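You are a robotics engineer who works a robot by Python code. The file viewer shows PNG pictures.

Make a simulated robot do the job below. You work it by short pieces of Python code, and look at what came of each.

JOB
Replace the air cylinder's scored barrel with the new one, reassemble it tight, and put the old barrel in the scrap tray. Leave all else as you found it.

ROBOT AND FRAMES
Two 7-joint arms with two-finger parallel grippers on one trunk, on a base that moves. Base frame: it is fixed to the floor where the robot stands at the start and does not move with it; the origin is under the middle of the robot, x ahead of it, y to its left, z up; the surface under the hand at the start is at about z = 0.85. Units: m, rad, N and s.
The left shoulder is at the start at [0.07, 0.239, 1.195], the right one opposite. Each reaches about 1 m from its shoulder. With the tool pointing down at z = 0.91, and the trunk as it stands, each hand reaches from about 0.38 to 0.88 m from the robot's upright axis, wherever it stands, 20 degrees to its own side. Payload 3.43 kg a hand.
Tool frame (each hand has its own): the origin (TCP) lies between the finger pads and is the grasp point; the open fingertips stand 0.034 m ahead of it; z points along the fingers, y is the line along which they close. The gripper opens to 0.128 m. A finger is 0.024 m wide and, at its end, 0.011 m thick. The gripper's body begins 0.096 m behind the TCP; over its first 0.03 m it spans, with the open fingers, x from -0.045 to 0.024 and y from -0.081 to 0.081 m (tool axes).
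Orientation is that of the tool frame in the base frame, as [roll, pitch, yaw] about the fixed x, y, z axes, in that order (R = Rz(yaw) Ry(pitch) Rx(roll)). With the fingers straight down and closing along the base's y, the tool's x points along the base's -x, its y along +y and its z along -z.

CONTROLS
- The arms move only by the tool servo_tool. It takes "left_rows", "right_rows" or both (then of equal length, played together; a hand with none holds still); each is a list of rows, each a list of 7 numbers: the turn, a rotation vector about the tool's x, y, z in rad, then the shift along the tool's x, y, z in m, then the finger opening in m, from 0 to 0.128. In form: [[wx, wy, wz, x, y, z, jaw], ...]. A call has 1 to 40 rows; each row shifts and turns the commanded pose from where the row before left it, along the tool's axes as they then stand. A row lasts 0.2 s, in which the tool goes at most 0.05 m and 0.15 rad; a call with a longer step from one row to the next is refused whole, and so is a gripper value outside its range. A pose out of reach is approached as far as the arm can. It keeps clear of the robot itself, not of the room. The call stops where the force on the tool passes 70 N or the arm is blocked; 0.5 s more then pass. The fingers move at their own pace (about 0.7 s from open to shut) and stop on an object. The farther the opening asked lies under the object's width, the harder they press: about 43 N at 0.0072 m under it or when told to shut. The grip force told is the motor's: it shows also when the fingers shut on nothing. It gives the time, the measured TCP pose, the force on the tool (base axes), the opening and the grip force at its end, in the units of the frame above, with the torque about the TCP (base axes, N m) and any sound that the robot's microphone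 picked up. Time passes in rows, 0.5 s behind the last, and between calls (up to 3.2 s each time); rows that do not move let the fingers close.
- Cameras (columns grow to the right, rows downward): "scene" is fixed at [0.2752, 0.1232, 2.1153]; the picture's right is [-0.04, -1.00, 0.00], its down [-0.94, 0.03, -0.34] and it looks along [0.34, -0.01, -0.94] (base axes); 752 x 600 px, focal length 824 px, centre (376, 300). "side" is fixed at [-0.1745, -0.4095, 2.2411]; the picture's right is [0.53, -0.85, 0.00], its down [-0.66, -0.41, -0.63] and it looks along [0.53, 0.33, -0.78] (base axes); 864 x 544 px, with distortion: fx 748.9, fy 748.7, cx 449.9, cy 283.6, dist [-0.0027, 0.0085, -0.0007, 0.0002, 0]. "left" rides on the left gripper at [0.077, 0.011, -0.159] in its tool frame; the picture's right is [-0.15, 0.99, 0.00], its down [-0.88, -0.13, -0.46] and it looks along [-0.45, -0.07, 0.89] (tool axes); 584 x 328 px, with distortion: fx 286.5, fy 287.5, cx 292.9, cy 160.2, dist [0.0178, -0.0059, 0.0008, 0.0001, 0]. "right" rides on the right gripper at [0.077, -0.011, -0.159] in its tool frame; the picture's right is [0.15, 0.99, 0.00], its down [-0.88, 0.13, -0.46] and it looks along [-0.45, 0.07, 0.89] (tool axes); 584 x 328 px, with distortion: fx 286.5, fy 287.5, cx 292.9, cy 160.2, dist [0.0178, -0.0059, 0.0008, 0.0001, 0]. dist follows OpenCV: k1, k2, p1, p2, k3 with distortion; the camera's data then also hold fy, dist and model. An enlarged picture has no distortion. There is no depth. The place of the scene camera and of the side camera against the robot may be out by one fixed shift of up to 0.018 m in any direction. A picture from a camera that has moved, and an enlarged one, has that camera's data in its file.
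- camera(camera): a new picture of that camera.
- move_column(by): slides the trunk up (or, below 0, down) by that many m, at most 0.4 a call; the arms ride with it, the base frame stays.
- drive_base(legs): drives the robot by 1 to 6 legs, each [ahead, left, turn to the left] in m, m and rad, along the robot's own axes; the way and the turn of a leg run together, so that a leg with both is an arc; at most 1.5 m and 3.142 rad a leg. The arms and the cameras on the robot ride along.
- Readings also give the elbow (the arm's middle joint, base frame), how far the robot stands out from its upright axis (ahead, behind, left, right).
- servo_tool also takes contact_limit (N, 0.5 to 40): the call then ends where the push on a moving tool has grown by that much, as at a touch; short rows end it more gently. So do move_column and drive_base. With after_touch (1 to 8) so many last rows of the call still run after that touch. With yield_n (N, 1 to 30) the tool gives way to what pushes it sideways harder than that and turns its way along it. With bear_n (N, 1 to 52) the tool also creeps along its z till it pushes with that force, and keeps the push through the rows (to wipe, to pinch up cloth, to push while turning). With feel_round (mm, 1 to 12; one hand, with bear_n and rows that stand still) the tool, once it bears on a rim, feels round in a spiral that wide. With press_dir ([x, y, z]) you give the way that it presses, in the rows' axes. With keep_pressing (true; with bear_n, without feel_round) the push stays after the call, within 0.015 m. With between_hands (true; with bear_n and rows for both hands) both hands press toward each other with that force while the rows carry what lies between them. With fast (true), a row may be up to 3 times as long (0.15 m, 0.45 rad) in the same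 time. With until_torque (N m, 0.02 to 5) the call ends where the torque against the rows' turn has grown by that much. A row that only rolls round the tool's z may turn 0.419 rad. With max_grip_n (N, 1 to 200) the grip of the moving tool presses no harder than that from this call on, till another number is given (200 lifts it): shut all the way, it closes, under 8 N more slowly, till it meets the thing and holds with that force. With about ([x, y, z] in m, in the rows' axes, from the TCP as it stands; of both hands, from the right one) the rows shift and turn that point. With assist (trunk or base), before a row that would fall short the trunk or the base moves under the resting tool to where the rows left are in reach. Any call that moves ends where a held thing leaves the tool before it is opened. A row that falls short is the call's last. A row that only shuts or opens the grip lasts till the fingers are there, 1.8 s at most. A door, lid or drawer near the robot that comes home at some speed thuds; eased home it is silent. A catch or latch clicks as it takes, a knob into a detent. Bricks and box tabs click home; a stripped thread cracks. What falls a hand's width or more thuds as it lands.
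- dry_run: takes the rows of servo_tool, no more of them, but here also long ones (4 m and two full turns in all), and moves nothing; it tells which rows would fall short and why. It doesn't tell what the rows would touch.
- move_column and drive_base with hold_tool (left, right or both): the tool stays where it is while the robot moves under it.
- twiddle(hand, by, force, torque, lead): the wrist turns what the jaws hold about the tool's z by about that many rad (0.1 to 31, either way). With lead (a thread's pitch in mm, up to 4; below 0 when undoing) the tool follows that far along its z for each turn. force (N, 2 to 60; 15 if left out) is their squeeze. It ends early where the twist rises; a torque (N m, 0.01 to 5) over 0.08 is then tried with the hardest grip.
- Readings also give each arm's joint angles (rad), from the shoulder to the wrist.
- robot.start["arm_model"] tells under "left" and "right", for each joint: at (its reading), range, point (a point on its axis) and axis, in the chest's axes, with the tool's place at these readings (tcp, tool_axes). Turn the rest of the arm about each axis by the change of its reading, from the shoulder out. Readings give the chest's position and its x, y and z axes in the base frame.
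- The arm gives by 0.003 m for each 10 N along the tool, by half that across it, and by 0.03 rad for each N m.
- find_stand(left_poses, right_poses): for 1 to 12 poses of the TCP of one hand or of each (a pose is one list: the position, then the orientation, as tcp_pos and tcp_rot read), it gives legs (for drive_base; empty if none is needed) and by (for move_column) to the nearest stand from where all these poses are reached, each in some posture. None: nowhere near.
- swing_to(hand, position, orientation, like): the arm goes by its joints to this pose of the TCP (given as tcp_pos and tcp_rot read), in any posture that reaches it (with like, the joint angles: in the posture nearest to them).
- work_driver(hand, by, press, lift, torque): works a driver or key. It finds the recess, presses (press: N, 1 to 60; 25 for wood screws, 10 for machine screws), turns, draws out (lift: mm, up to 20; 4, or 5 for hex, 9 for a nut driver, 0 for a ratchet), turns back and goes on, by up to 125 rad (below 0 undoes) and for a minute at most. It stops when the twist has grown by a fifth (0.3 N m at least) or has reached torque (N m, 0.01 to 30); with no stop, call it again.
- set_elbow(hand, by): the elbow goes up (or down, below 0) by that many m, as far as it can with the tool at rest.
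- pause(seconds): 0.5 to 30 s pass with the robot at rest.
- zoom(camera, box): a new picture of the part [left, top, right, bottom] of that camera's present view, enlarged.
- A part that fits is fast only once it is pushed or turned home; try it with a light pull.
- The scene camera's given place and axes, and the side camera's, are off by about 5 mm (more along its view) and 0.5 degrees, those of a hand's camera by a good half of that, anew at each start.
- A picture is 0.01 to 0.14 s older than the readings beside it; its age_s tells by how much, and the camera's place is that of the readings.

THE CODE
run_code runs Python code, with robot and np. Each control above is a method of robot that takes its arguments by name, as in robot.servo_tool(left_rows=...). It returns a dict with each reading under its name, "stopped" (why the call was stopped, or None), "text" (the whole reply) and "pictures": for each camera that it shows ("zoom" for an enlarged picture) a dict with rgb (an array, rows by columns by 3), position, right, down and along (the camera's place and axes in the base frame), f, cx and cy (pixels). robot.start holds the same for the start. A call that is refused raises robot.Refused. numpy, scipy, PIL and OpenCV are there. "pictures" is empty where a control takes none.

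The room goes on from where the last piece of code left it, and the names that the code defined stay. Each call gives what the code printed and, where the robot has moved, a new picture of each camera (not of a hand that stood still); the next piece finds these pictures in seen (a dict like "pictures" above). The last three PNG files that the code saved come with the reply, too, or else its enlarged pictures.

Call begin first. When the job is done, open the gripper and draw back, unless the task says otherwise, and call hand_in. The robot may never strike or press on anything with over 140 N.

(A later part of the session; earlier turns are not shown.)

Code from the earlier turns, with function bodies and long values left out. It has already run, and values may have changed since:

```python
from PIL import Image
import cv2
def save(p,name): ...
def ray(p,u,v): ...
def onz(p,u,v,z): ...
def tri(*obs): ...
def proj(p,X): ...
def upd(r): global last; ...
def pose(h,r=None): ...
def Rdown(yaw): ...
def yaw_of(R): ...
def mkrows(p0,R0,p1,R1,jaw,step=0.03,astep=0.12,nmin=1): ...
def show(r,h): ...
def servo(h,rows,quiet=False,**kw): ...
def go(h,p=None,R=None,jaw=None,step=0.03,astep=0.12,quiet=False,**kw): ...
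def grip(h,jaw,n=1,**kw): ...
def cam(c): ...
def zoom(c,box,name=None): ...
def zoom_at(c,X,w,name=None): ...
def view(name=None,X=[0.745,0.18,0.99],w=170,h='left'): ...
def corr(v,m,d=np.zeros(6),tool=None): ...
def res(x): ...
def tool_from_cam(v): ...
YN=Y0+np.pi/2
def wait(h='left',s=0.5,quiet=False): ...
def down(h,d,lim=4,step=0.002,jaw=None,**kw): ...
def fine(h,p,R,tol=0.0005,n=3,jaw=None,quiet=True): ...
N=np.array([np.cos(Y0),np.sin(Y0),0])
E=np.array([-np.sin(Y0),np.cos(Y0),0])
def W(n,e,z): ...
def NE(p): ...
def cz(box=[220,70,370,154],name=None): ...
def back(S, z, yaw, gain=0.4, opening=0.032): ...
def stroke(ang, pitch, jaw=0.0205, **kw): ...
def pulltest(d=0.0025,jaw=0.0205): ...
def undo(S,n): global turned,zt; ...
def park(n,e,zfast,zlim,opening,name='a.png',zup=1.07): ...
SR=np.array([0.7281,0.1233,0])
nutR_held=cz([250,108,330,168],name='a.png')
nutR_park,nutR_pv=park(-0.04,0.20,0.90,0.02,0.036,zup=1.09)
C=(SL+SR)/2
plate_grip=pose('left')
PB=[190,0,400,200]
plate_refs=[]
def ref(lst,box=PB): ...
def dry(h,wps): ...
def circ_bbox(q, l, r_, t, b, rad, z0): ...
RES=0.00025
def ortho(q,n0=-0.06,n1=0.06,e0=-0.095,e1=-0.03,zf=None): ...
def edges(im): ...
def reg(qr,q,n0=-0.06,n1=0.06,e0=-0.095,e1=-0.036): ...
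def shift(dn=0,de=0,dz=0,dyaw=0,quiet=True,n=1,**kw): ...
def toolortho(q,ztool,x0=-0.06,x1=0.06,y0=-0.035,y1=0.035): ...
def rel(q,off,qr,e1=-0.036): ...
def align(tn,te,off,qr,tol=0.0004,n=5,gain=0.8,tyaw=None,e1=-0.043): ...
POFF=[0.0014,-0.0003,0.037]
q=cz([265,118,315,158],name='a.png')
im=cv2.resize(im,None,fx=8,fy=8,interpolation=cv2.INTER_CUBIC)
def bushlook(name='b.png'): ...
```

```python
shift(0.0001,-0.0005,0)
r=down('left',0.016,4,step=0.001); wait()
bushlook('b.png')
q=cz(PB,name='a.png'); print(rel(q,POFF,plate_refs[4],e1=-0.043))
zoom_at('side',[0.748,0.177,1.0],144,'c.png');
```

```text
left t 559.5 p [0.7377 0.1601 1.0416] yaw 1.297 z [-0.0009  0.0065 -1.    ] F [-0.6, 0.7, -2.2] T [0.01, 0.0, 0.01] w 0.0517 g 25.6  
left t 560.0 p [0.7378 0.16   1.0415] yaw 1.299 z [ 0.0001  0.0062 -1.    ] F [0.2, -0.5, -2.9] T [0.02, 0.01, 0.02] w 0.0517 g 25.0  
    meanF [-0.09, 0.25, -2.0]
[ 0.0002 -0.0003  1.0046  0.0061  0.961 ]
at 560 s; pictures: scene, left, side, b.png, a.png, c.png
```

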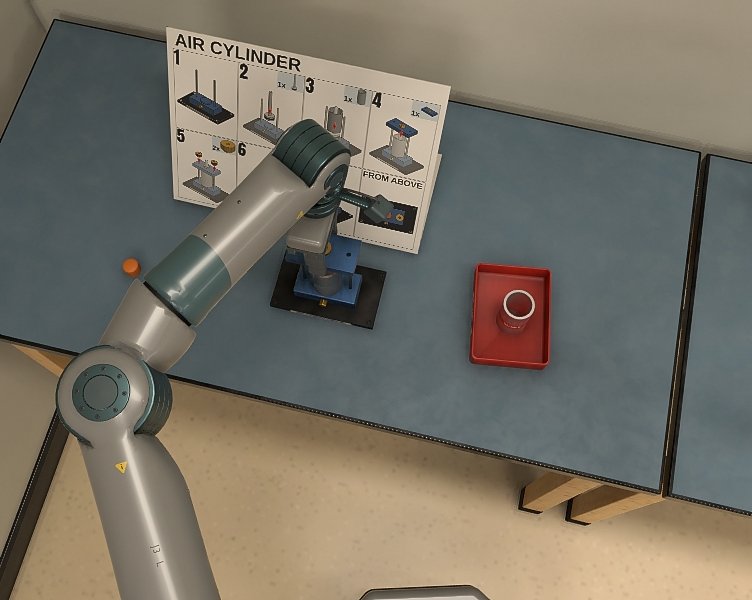

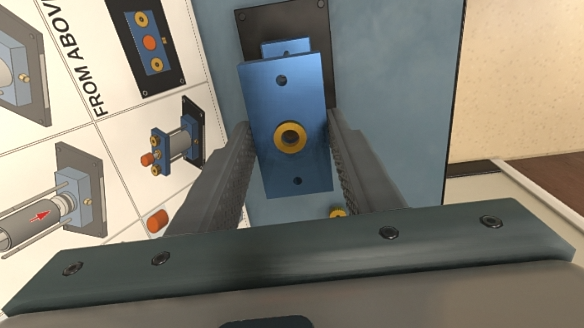

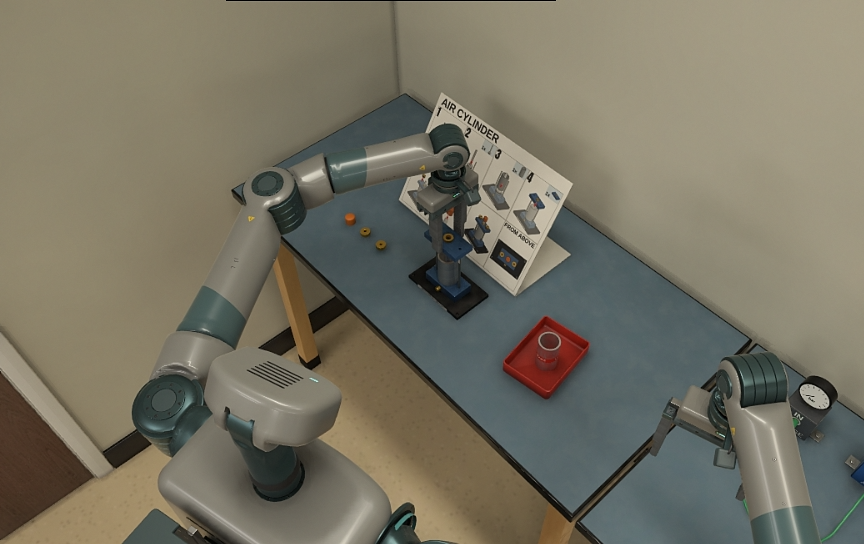

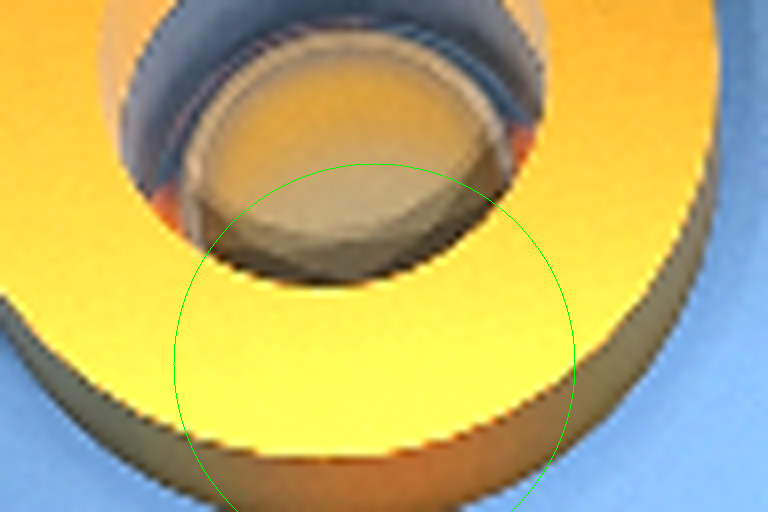

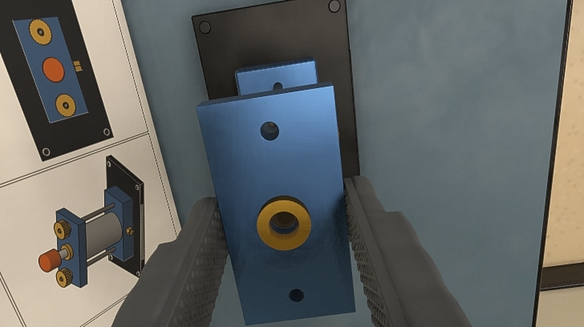

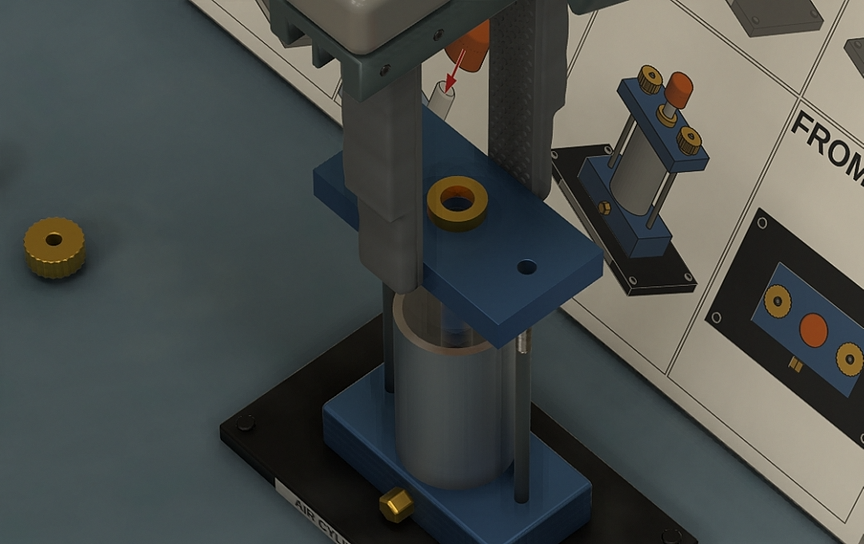

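```python
def holelook(name='b.png'):
    q=cz([257,60,307,100])
    im=toolortho(q,0.037,0.0382-0.008,0.0382+0.008,-0.008,0.008)
    im=np.clip(im.astype(float)*2.0,0,255).astype(np.uint8)
    im=cv2.resize(im,None,fx=8,fy=8,interpolation=cv2.INTER_CUBIC)
    cv2.circle(im,(int((0.008-0.0002)/RES*8),int(0.008/RES*8)),int(0.0035/RES*8),(0,255,0),1)
    Image.fromarray(im).save(name)
shift(-0.0006,0.0005,-0.007,n=7,contact_limit=4,quiet=False); wait()
holelook('b.png')
q=cz(PB,name='a.png'); print(rel(q,POFF,plate_refs[4],e1=-0.043))
zoom_at('side',[0.748,0.177,1.0],144,'c.png');
```

```text
left t 562.1 p [0.7369 0.1619 1.0344] yaw 1.296 z [-0.0004  0.0043 -1.    ] F [0.7, 0.2, -1.4] T [0.01, 0.02, -0.01] w 0.0517 g 25.0  
left t 562.6 p [0.7369 0.1618 1.0343] yaw 1.296 z [-0.0004  0.0043 -1.    ] F [-0.4, 0.7, -2.1] T [0.01, -0.02, -0.01] w 0.0517 g 25.0  
    meanF [0.22, -0.51, -1.76]
[-0.0019  0.0013  0.9959  0.0013  0.9352]
at 563 s; pictures: scene, left, side, b.png, a.png, c.png
```

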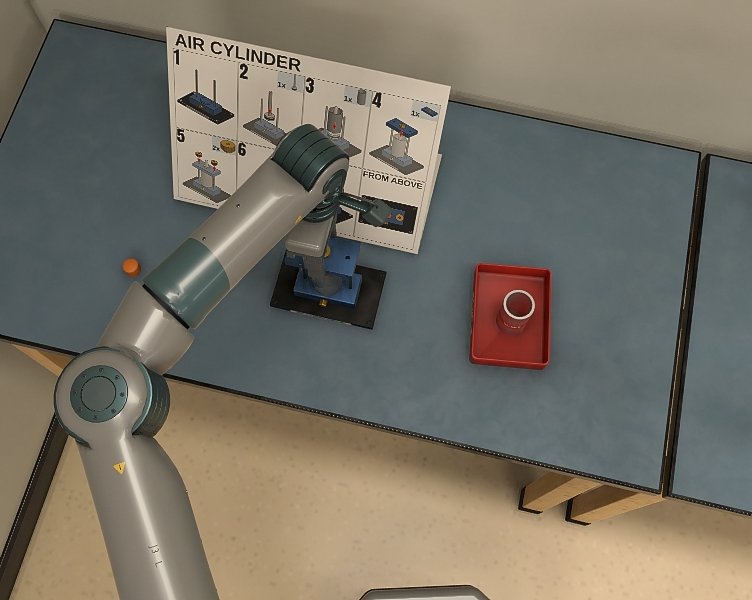

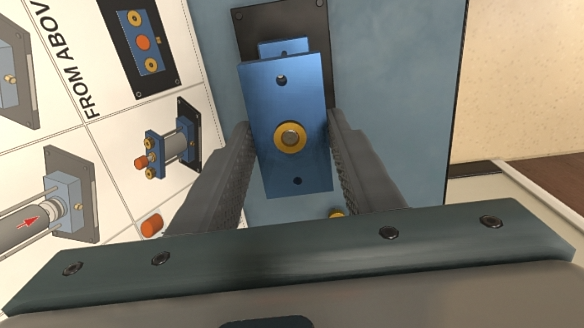

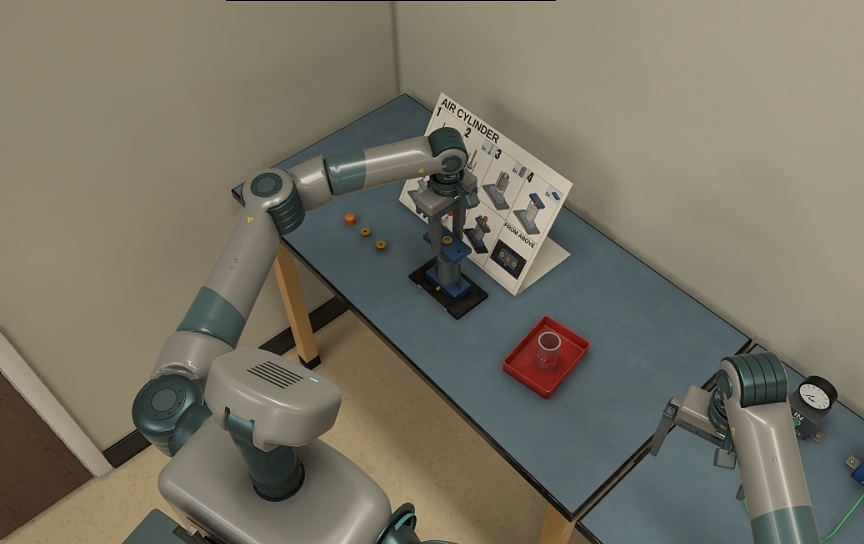

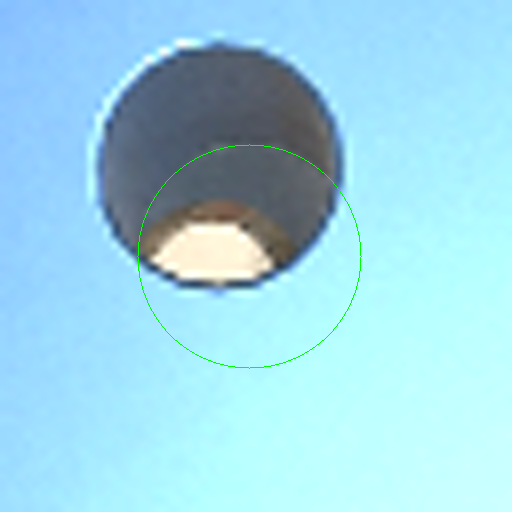

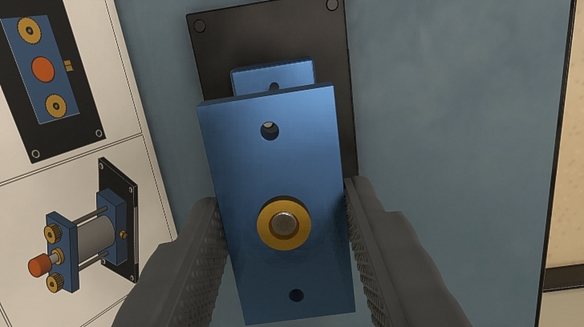

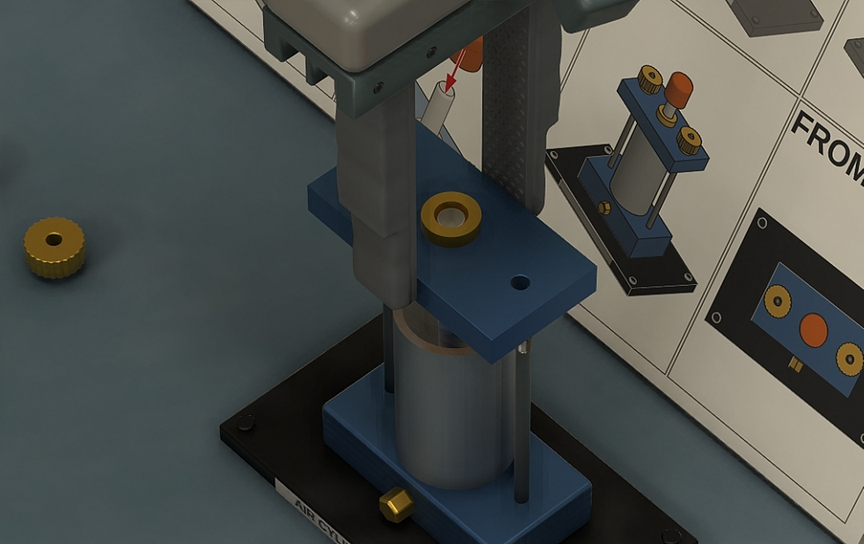

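```python
q,s=align(-0.0007,0.0007,POFF,plate_refs[4],tyaw=0.002,gain=0.6,n=6)
holelook('a.png')
r=down('left',0.012,4,step=0.001); wait()
holelook('b.png')
q=cz(PB); print(rel(q,POFF,plate_refs[4],e1=-0.043))
zoom_at('side',[0.748,0.177,1.0],144,'c.png');
```

```text
rel [-0.0019  0.0012  0.9959  0.0015  0.9364]
  rel [-0.0014  0.0014  0.9963  0.001   0.9227]
  rel [-0.0008  0.0004  0.9969  0.0019  0.9724]
left t 567.7 p [0.739  0.1603 1.0226] yaw 1.297 z [-0.0002  0.0052 -1.    ] F [0.1, -0.1, -1.9] T [0.02, 0.0, 0.01] w 0.0517 g 24.8  
left t 568.2 p [0.739  0.1602 1.0225] yaw 1.297 z [-0.0002  0.0052 -1.    ] F [-0.7, -0.1, -2.0] T [0.02, 0.01, -0.01] w 0.0517 g 24.9  
    meanF [-0.27, 0.2, -1.81]
[-0.0004 -0.      0.9862  0.0029  0.9686]
at 568 s; pictures: scene, left, side, a.png, b.png, c.png
```

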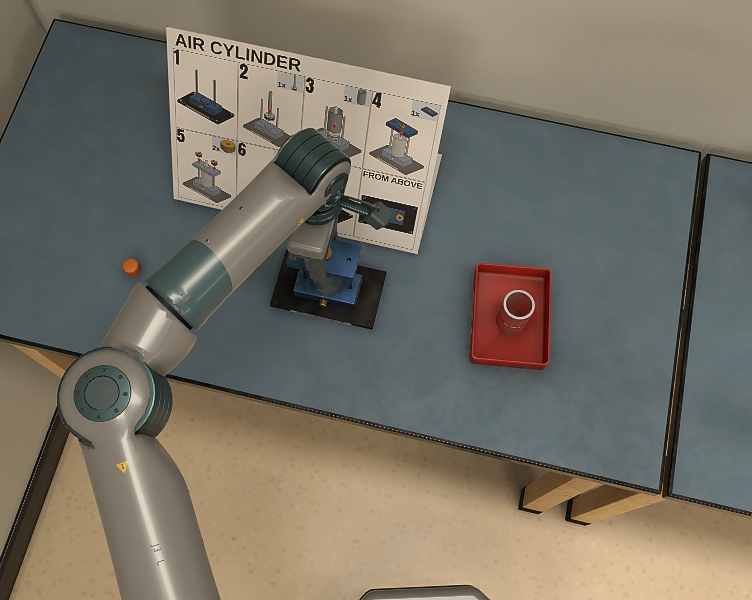

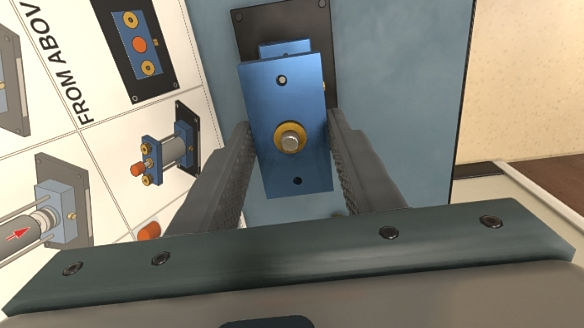

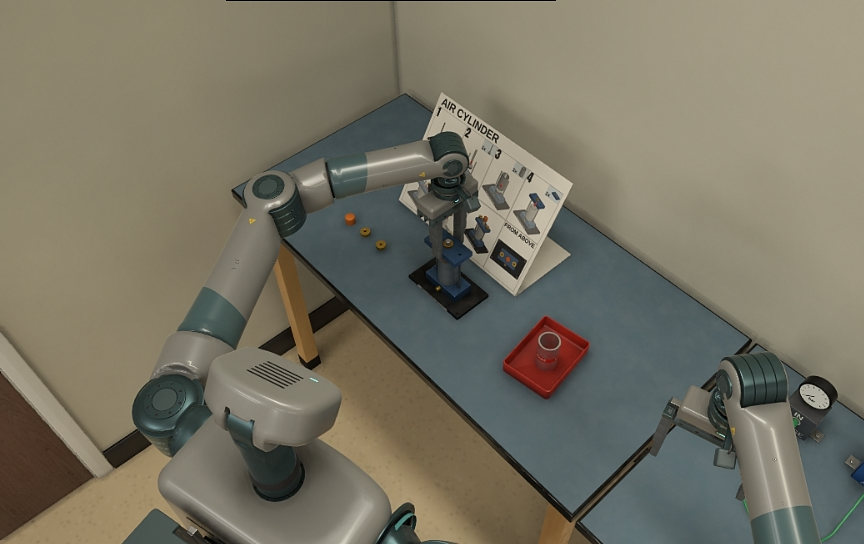

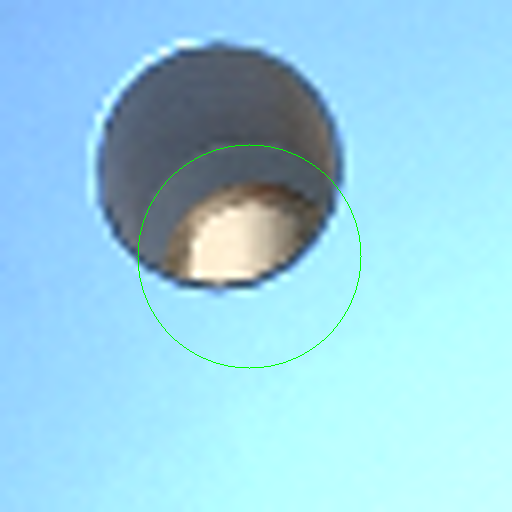

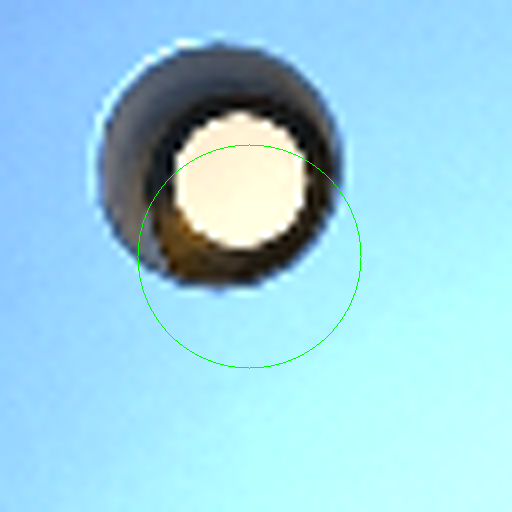

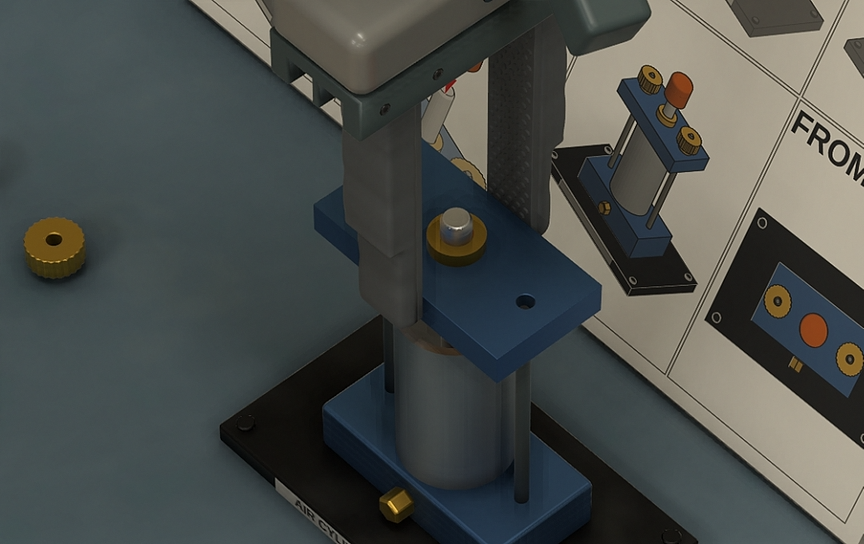

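```python
shift(-0.0002,0.0003,-0.002)
r=down('left',0.028,5,step=0.001); wait()
q=cz(PB,name='a.png'); print(rel(q,POFF,plate_refs[4],e1=-0.043),plate_grip[0])
zoom_at('side',[0.748,0.177,1.02],144,'c.png');
```

```text
left t 574.1 p [0.7394 0.1603 1.001 ] yaw 1.297 z [-0.0029  0.0029 -1.    ] F [-0.9, 1.0, -0.1] T [-0.06, 0.05, -0.05] w 0.0517 g 25.2 STOP: stopped in row 24 (left hand): the force on the tool changed by as much as was asked; the commanded pose now lies on the row's line, as far along as the tool got
left t 574.6 p [0.7394 0.1603 1.001 ] yaw 1.297 z [-0.0024  0.0048 -1.    ] F [-1.3, 0.7, 0.3] T [0.0, 0.07, -0.03] w 0.0517 g 25.5  
    meanF [-0.97, 0.18, 0.08]
[-0.0004  0.0002  0.9642  0.0012  0.9325] [0.7385 0.1594 0.9995]
at 575 s; pictures: scene, left, side, a.png, c.png
```

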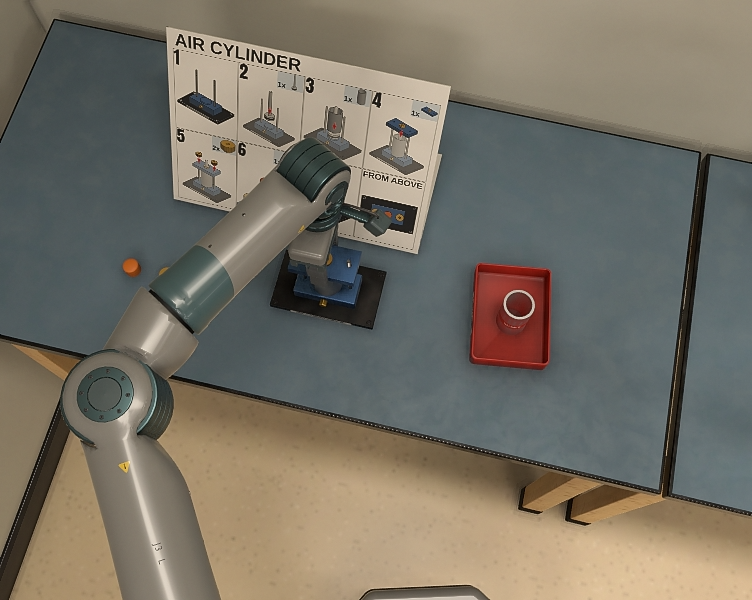

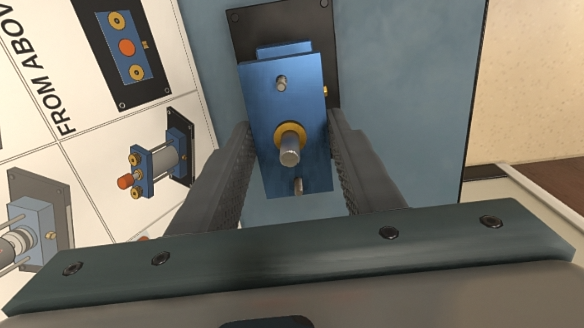

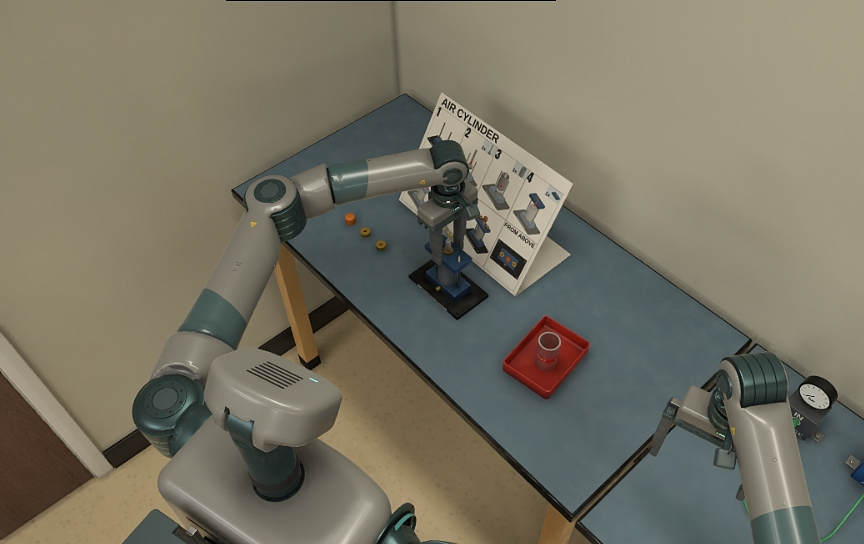

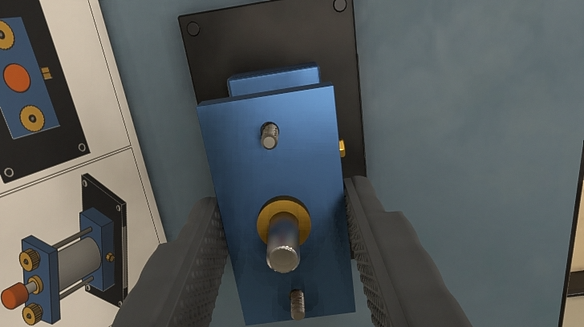

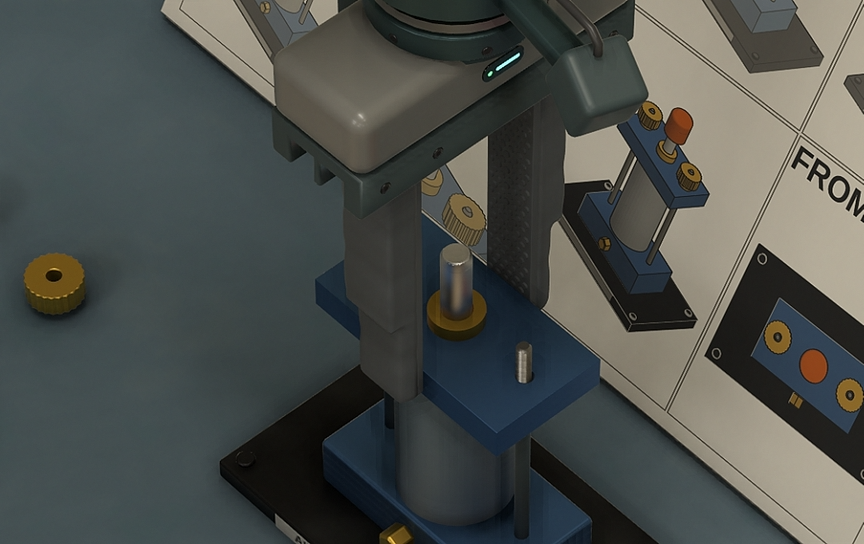

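```python
shift(-0.0005,0.0002,-0.003,n=3,quiet=False); wait()
shift(dz=0.002,quiet=False)
grip('left',0.07,n=2)
go('left',C+[0,0,1.085],YN,step=0.02)
zoom_at('side',[0.748,0.177,1.02],144,'c.png')
def fetch(pk,zg,opening=0.036,name='a.png'):
    p=pk[0]
    go('left',[p[0],p[1],1.085],YN,jaw=opening,quiet=True)
    go('left',[p[0],p[1],zg+0.04],YN,quiet=True)
    fine('left',[p[0],p[1],zg+0.018],YN,tol=0.001)
    fine('left',[p[0],p[1],zg],YN,tol=0.0006)
    return cz([250,108,330,168],name=name)
q=fetch(nutR_park,0.888)
save(nutR_held,'b.png')
```

```text
left t 575.4 p [0.7393 0.1603 1.0009] yaw 1.297 z [-0.001   0.0024 -1.    ] F [0.1, 0.6, 4.6] T [-0.11, 0.14, -0.01] w 0.0517 g 25.2  
left t 575.9 p [0.7393 0.1604 1.0009] yaw 1.297 z [-0.0022  0.0017 -1.    ] F [-1.7, 0.5, 6.1] T [-0.15, 0.09, -0.05] w 0.0517 g 24.7  
    meanF [-0.82, 1.05, 5.63]
left t 576.4 p [0.7393 0.1605 1.0009] yaw 1.297 z [-0.0003  0.0011 -1.    ] F [1.3, -1.3, 4.2] T [-0.16, 0.05, 0.01] w 0.0517 g 25.2  
left t 578.8 p [0.7395 0.1612 0.9994] yaw 1.297 z [-0.0037  0.     -1.    ] F [0.6, 0.0, -0.1] T [-0.02, -0.03, -0.02] w 0.0698 g 0.1  
left t 580.4 p [0.7384 0.1581 1.0851] yaw 1.293 z [ 0.0015 -0.0004 -1.    ] F [0.1, 0.0, 0.3] T [0.02, 0.01, 0.01] w 0.0698 g 0.0  
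left t 588.3 p [0.7537 0.3625 0.9059] yaw 1.290 z [ 0.003   0.0012 -1.    ] F [0.1, 0.1, 0.8] T [0.0, -0.02, 0.03] w 0.0359 g 0.0  
left t 592.2 p [0.755  0.3635 0.8892] yaw 1.290 z [-0.0014  0.0046 -1.    ] F [0.1, -0.3, -0.3] T [-0.02, 0.01, 0.03] w 0.0359 g 0.1
at 592 s; pictures: scene, left, side, c.png, a.png, b.png
```

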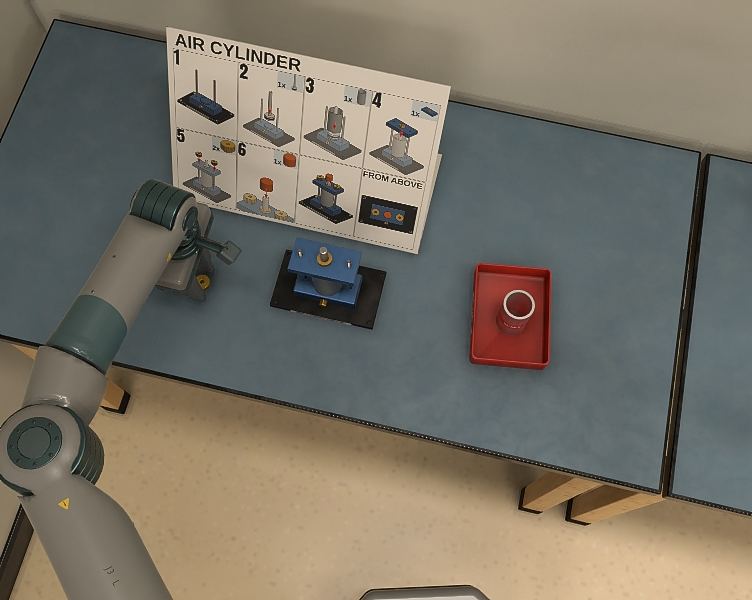

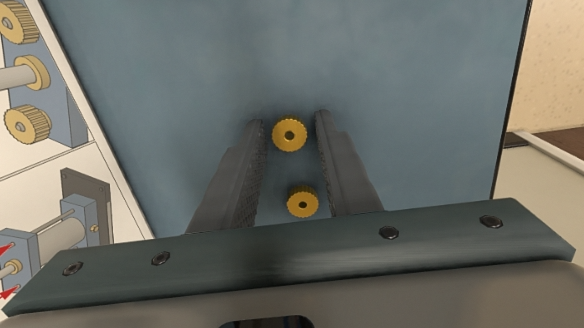

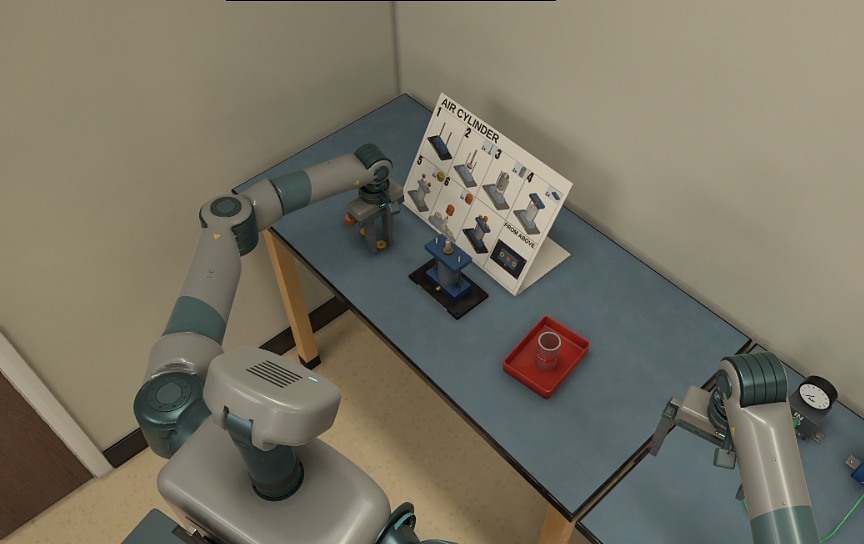

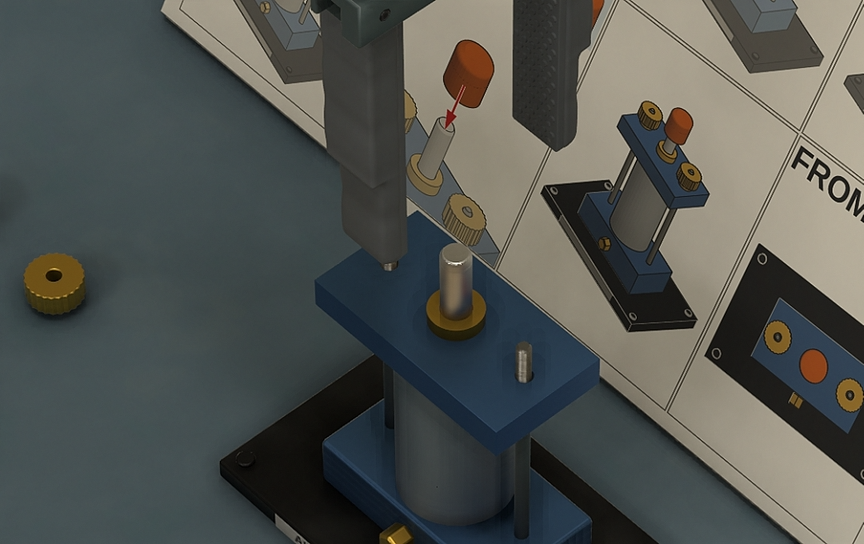

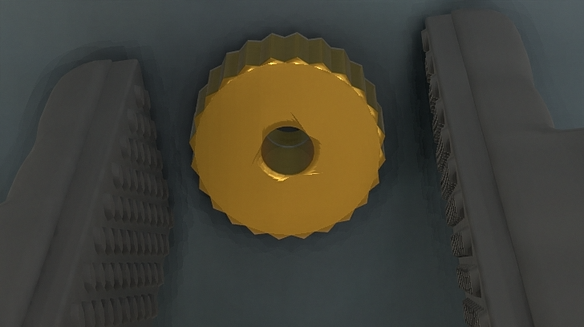

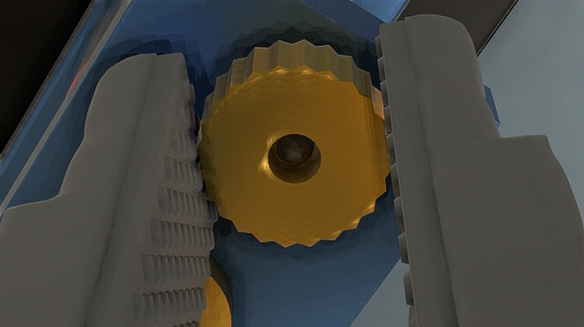

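```python
def intool(q,u,v,zt_):
    p,R=q['tool']; o,d=ray(q,u,v); o=R.T@(o-p); d=R.T@d
    return o+d*(zt_-o[2])/d[2]
print(intool(q,288,151,0.024),intool(nutR_held,294,158,0.0225))
grip('left',0.0,max_grip_n=25); wait(s=1)
nz=pose('left')[0][2]
r=down('left',-0.02,8,step=0.002)
nh=cz([250,108,330,168],name='a.png')
p=pose('left')[0]
go('left',[p[0],p[1],1.09],YN,quiet=True)
go('left',SR+[0,0,1.09],YN,quiet=True)
fine('left',SR+[0,0,1.045],YN,tol=0.0007)
q=cz([250,90,330,150],name='b.png')
zoom_at('side',[0.748,0.177,1.02],144,'c.png');
```

```text
[ 0.0004 -0.0011  0.024 ] [-0.     -0.0004  0.0225]
left t 592.9 p [0.7555 0.3638 0.8892] yaw 1.290 z [-0.0027  0.007  -1.    ] F [0.5, 0.6, 0.8] T [0.01, -0.02, 0.01] w 0.0238 g 23.1  
left t 593.9 p [0.7559 0.3626 0.8893] yaw 1.290 z [-0.0062  0.0059 -1.    ] F [0.1, -0.7, -0.3] T [0.03, 0.0, -0.02] w 0.0238 g 23.2  
    meanF [-0.16, -0.18, 0.07]
left t 596.6 p [0.7547 0.3637 0.9094] yaw 1.290 z [-0.0043  0.0054 -1.    ] F [-0.8, -0.7, -1.7] T [0.0, 0.0, 0.03] w 0.0238 g 22.9  
left t 603.6 p [0.7284 0.1227 1.045 ] yaw 1.293 z [ 0.0046  0.0029 -1.    ] F [-0.7, 0.3, -0.9] T [-0.01, 0.01, -0.02] w 0.0238 g 23.4
at 604 s; pictures: scene, left, side, a.png, b.png, c.png
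```

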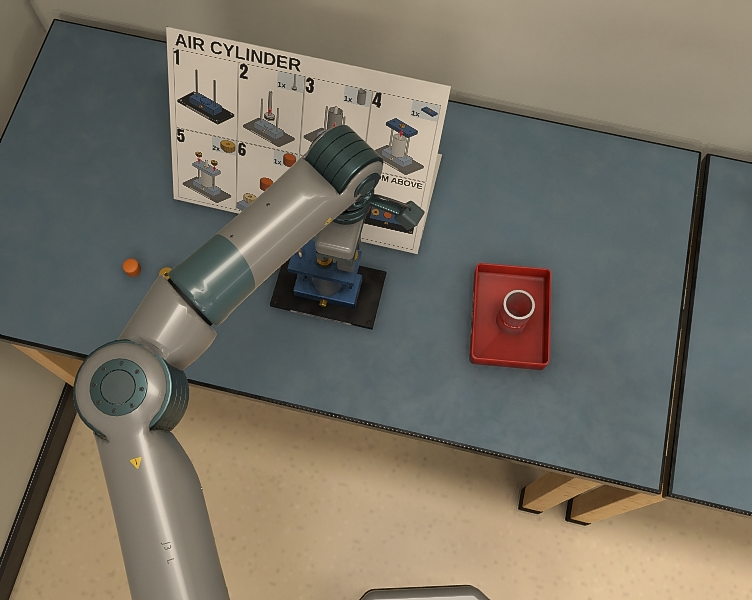

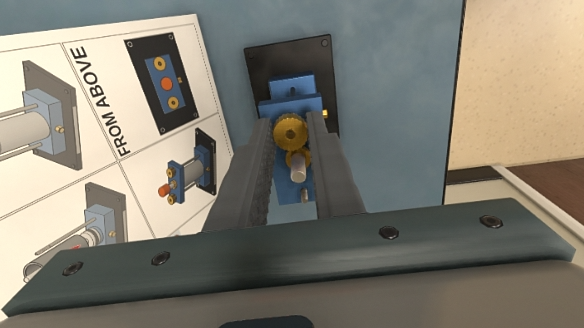

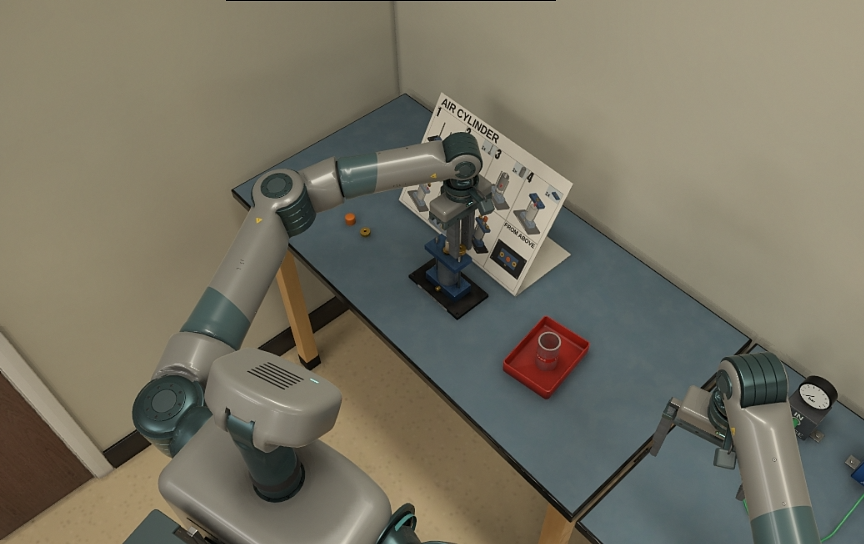

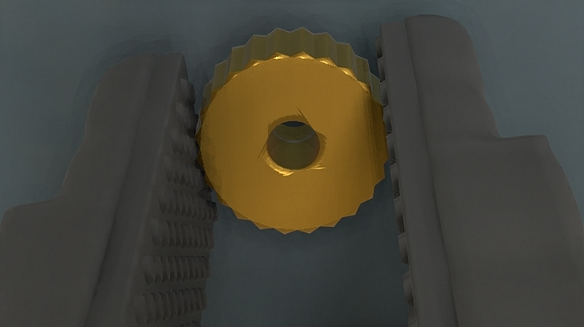

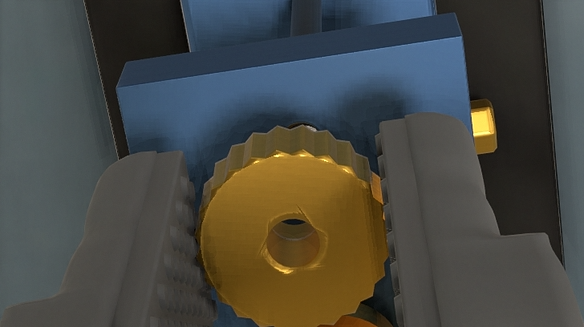

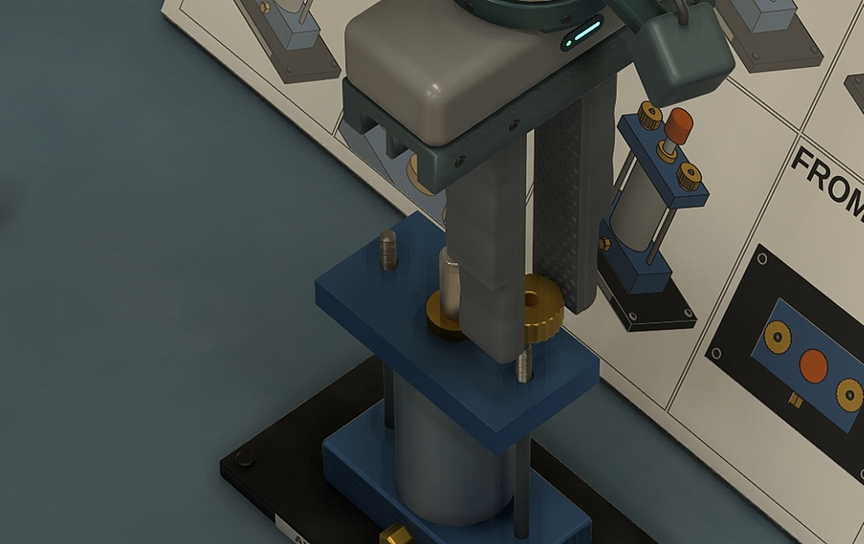

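```python
NOFF=intool(nh,293,145,0.024); NOFF[2]=0.039; print(NOFF)
p,R=q['tool']; a=onz(q,117,87,0.977); b=onz(q,461,37,0.977); m=(a+b)/2+0.0125*E
X=p+R@NOFF; print('width',np.linalg.norm(a-b),'nut-stud n,e',(X-m)@N,(X-m)@E)
q2=cz(PB); s=rel(q2,NOFF,plate_refs[4],e1=-0.05); print(s,'-> ',s[0]+0.0005,s[1]-0.0004+0.0367)
shift(-(X-m)@N*0.8,-(X-m)@E*0.8,-0.008,n=4); wait()
q=cz([250,90,330,150],name='b.png')
q2=cz(PB); s=rel(q2,NOFF,plate_refs[4],e1=-0.05); print(s,'-> ',s[0]+0.0005,s[1]-0.0004+0.0367)
zoom_at('side',[0.748,0.177,1.02],144,'c.png');
```

```text
[ 0.0011 -0.0003  0.039 ]
width 0.05144741563863399 nut-stud n,e 0.0003292370771530998 -0.0020629688126086454
[-0.0004 -0.0382  1.0072  0.006   0.7304] ->  0.00011453336737346612 -0.0018696027144898958
left t 605.3 p [0.7272 0.124  1.0377] yaw 1.293 z [ 0.0046  0.0029 -1.    ] F [-0.3, -0.1, -0.7] T [0.03, -0.01, -0.02] w 0.0238 g 22.7  
    meanF [0.38, -0.21, -0.36]
[-0.0004 -0.0367  0.998   0.0036  0.756 ] ->  5.229950221650147e-05 -0.00035006635149222726
at 605 s; pictures: scene, left, side, b.png, c.png
```

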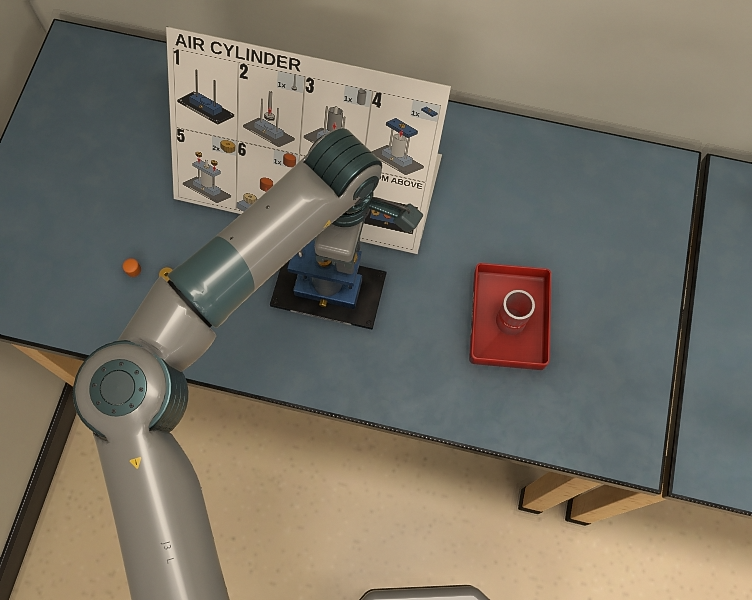

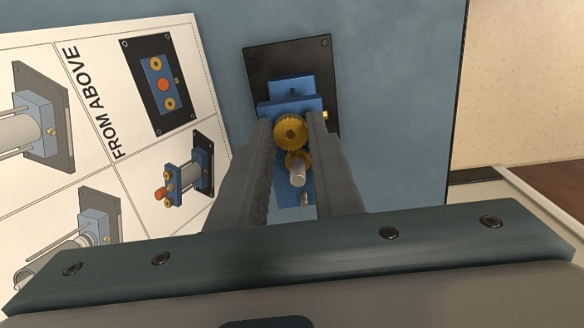

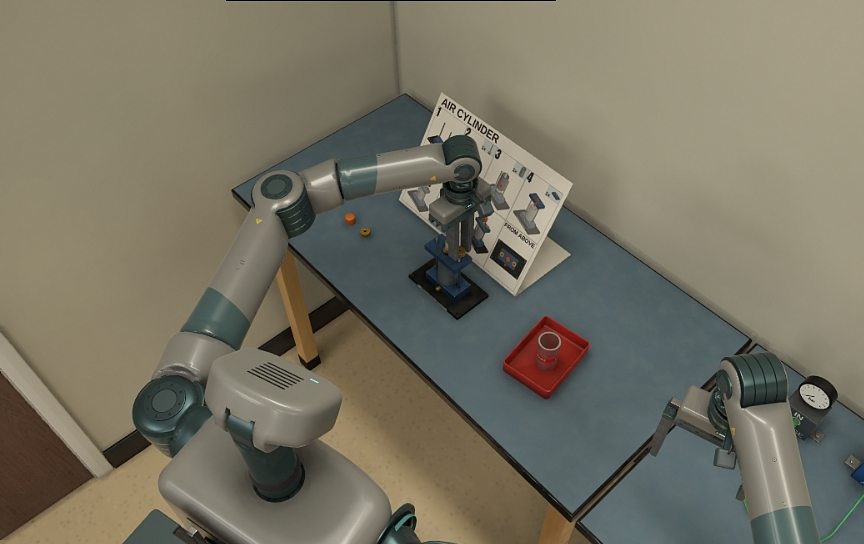

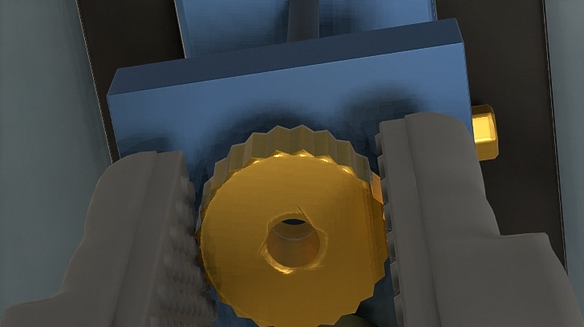

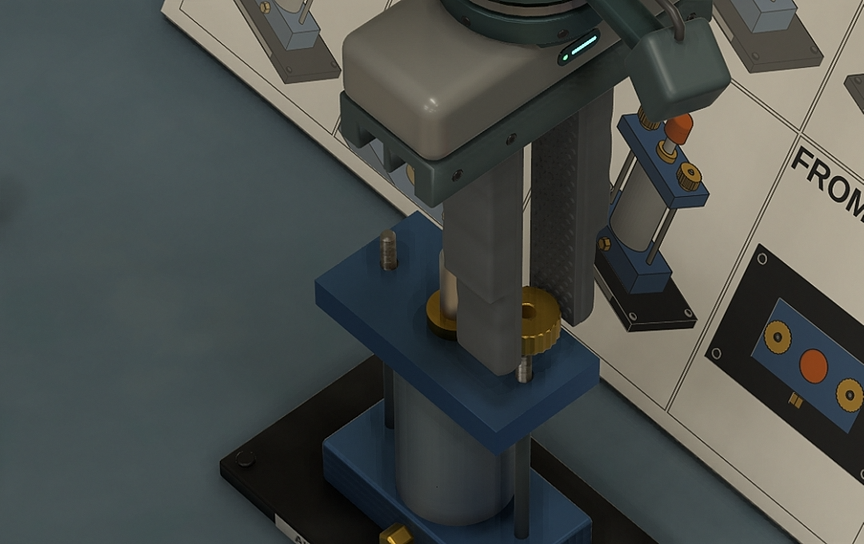

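```python
shift(0,0.0004,0)
r=down('left',0.022,4,step=0.001); wait()
q=cz([250,108,330,168],name='b.png')
zoom_at('side',[0.748,0.177,1.02],144,'c.png');
```

```text
left t 607.8 p [0.7296 0.1235 1.034 ] yaw 1.293 z [ 0.0046  0.0029 -1.    ] F [-0.7, -0.3, 1.0] T [-0.01, -0.02, 0.0] w 0.0238 g 23.1 STOP: stopped in row 7 (left hand): the force on the tool changed by as much as was asked; the commanded pose now lies on the row's line, as far along as the tool got
left t 608.3 p [0.7295 0.1235 1.034 ] yaw 1.293 z [ 0.0046  0.0029 -1.    ] F [0.9, 0.1, -0.5] T [0.02, 0.0, -0.02] w 0.0238 g 23.1  
    meanF [-0.13, -0.11, -0.19]
at 608 s; pictures: scene, left, side, b.png, c.png
```

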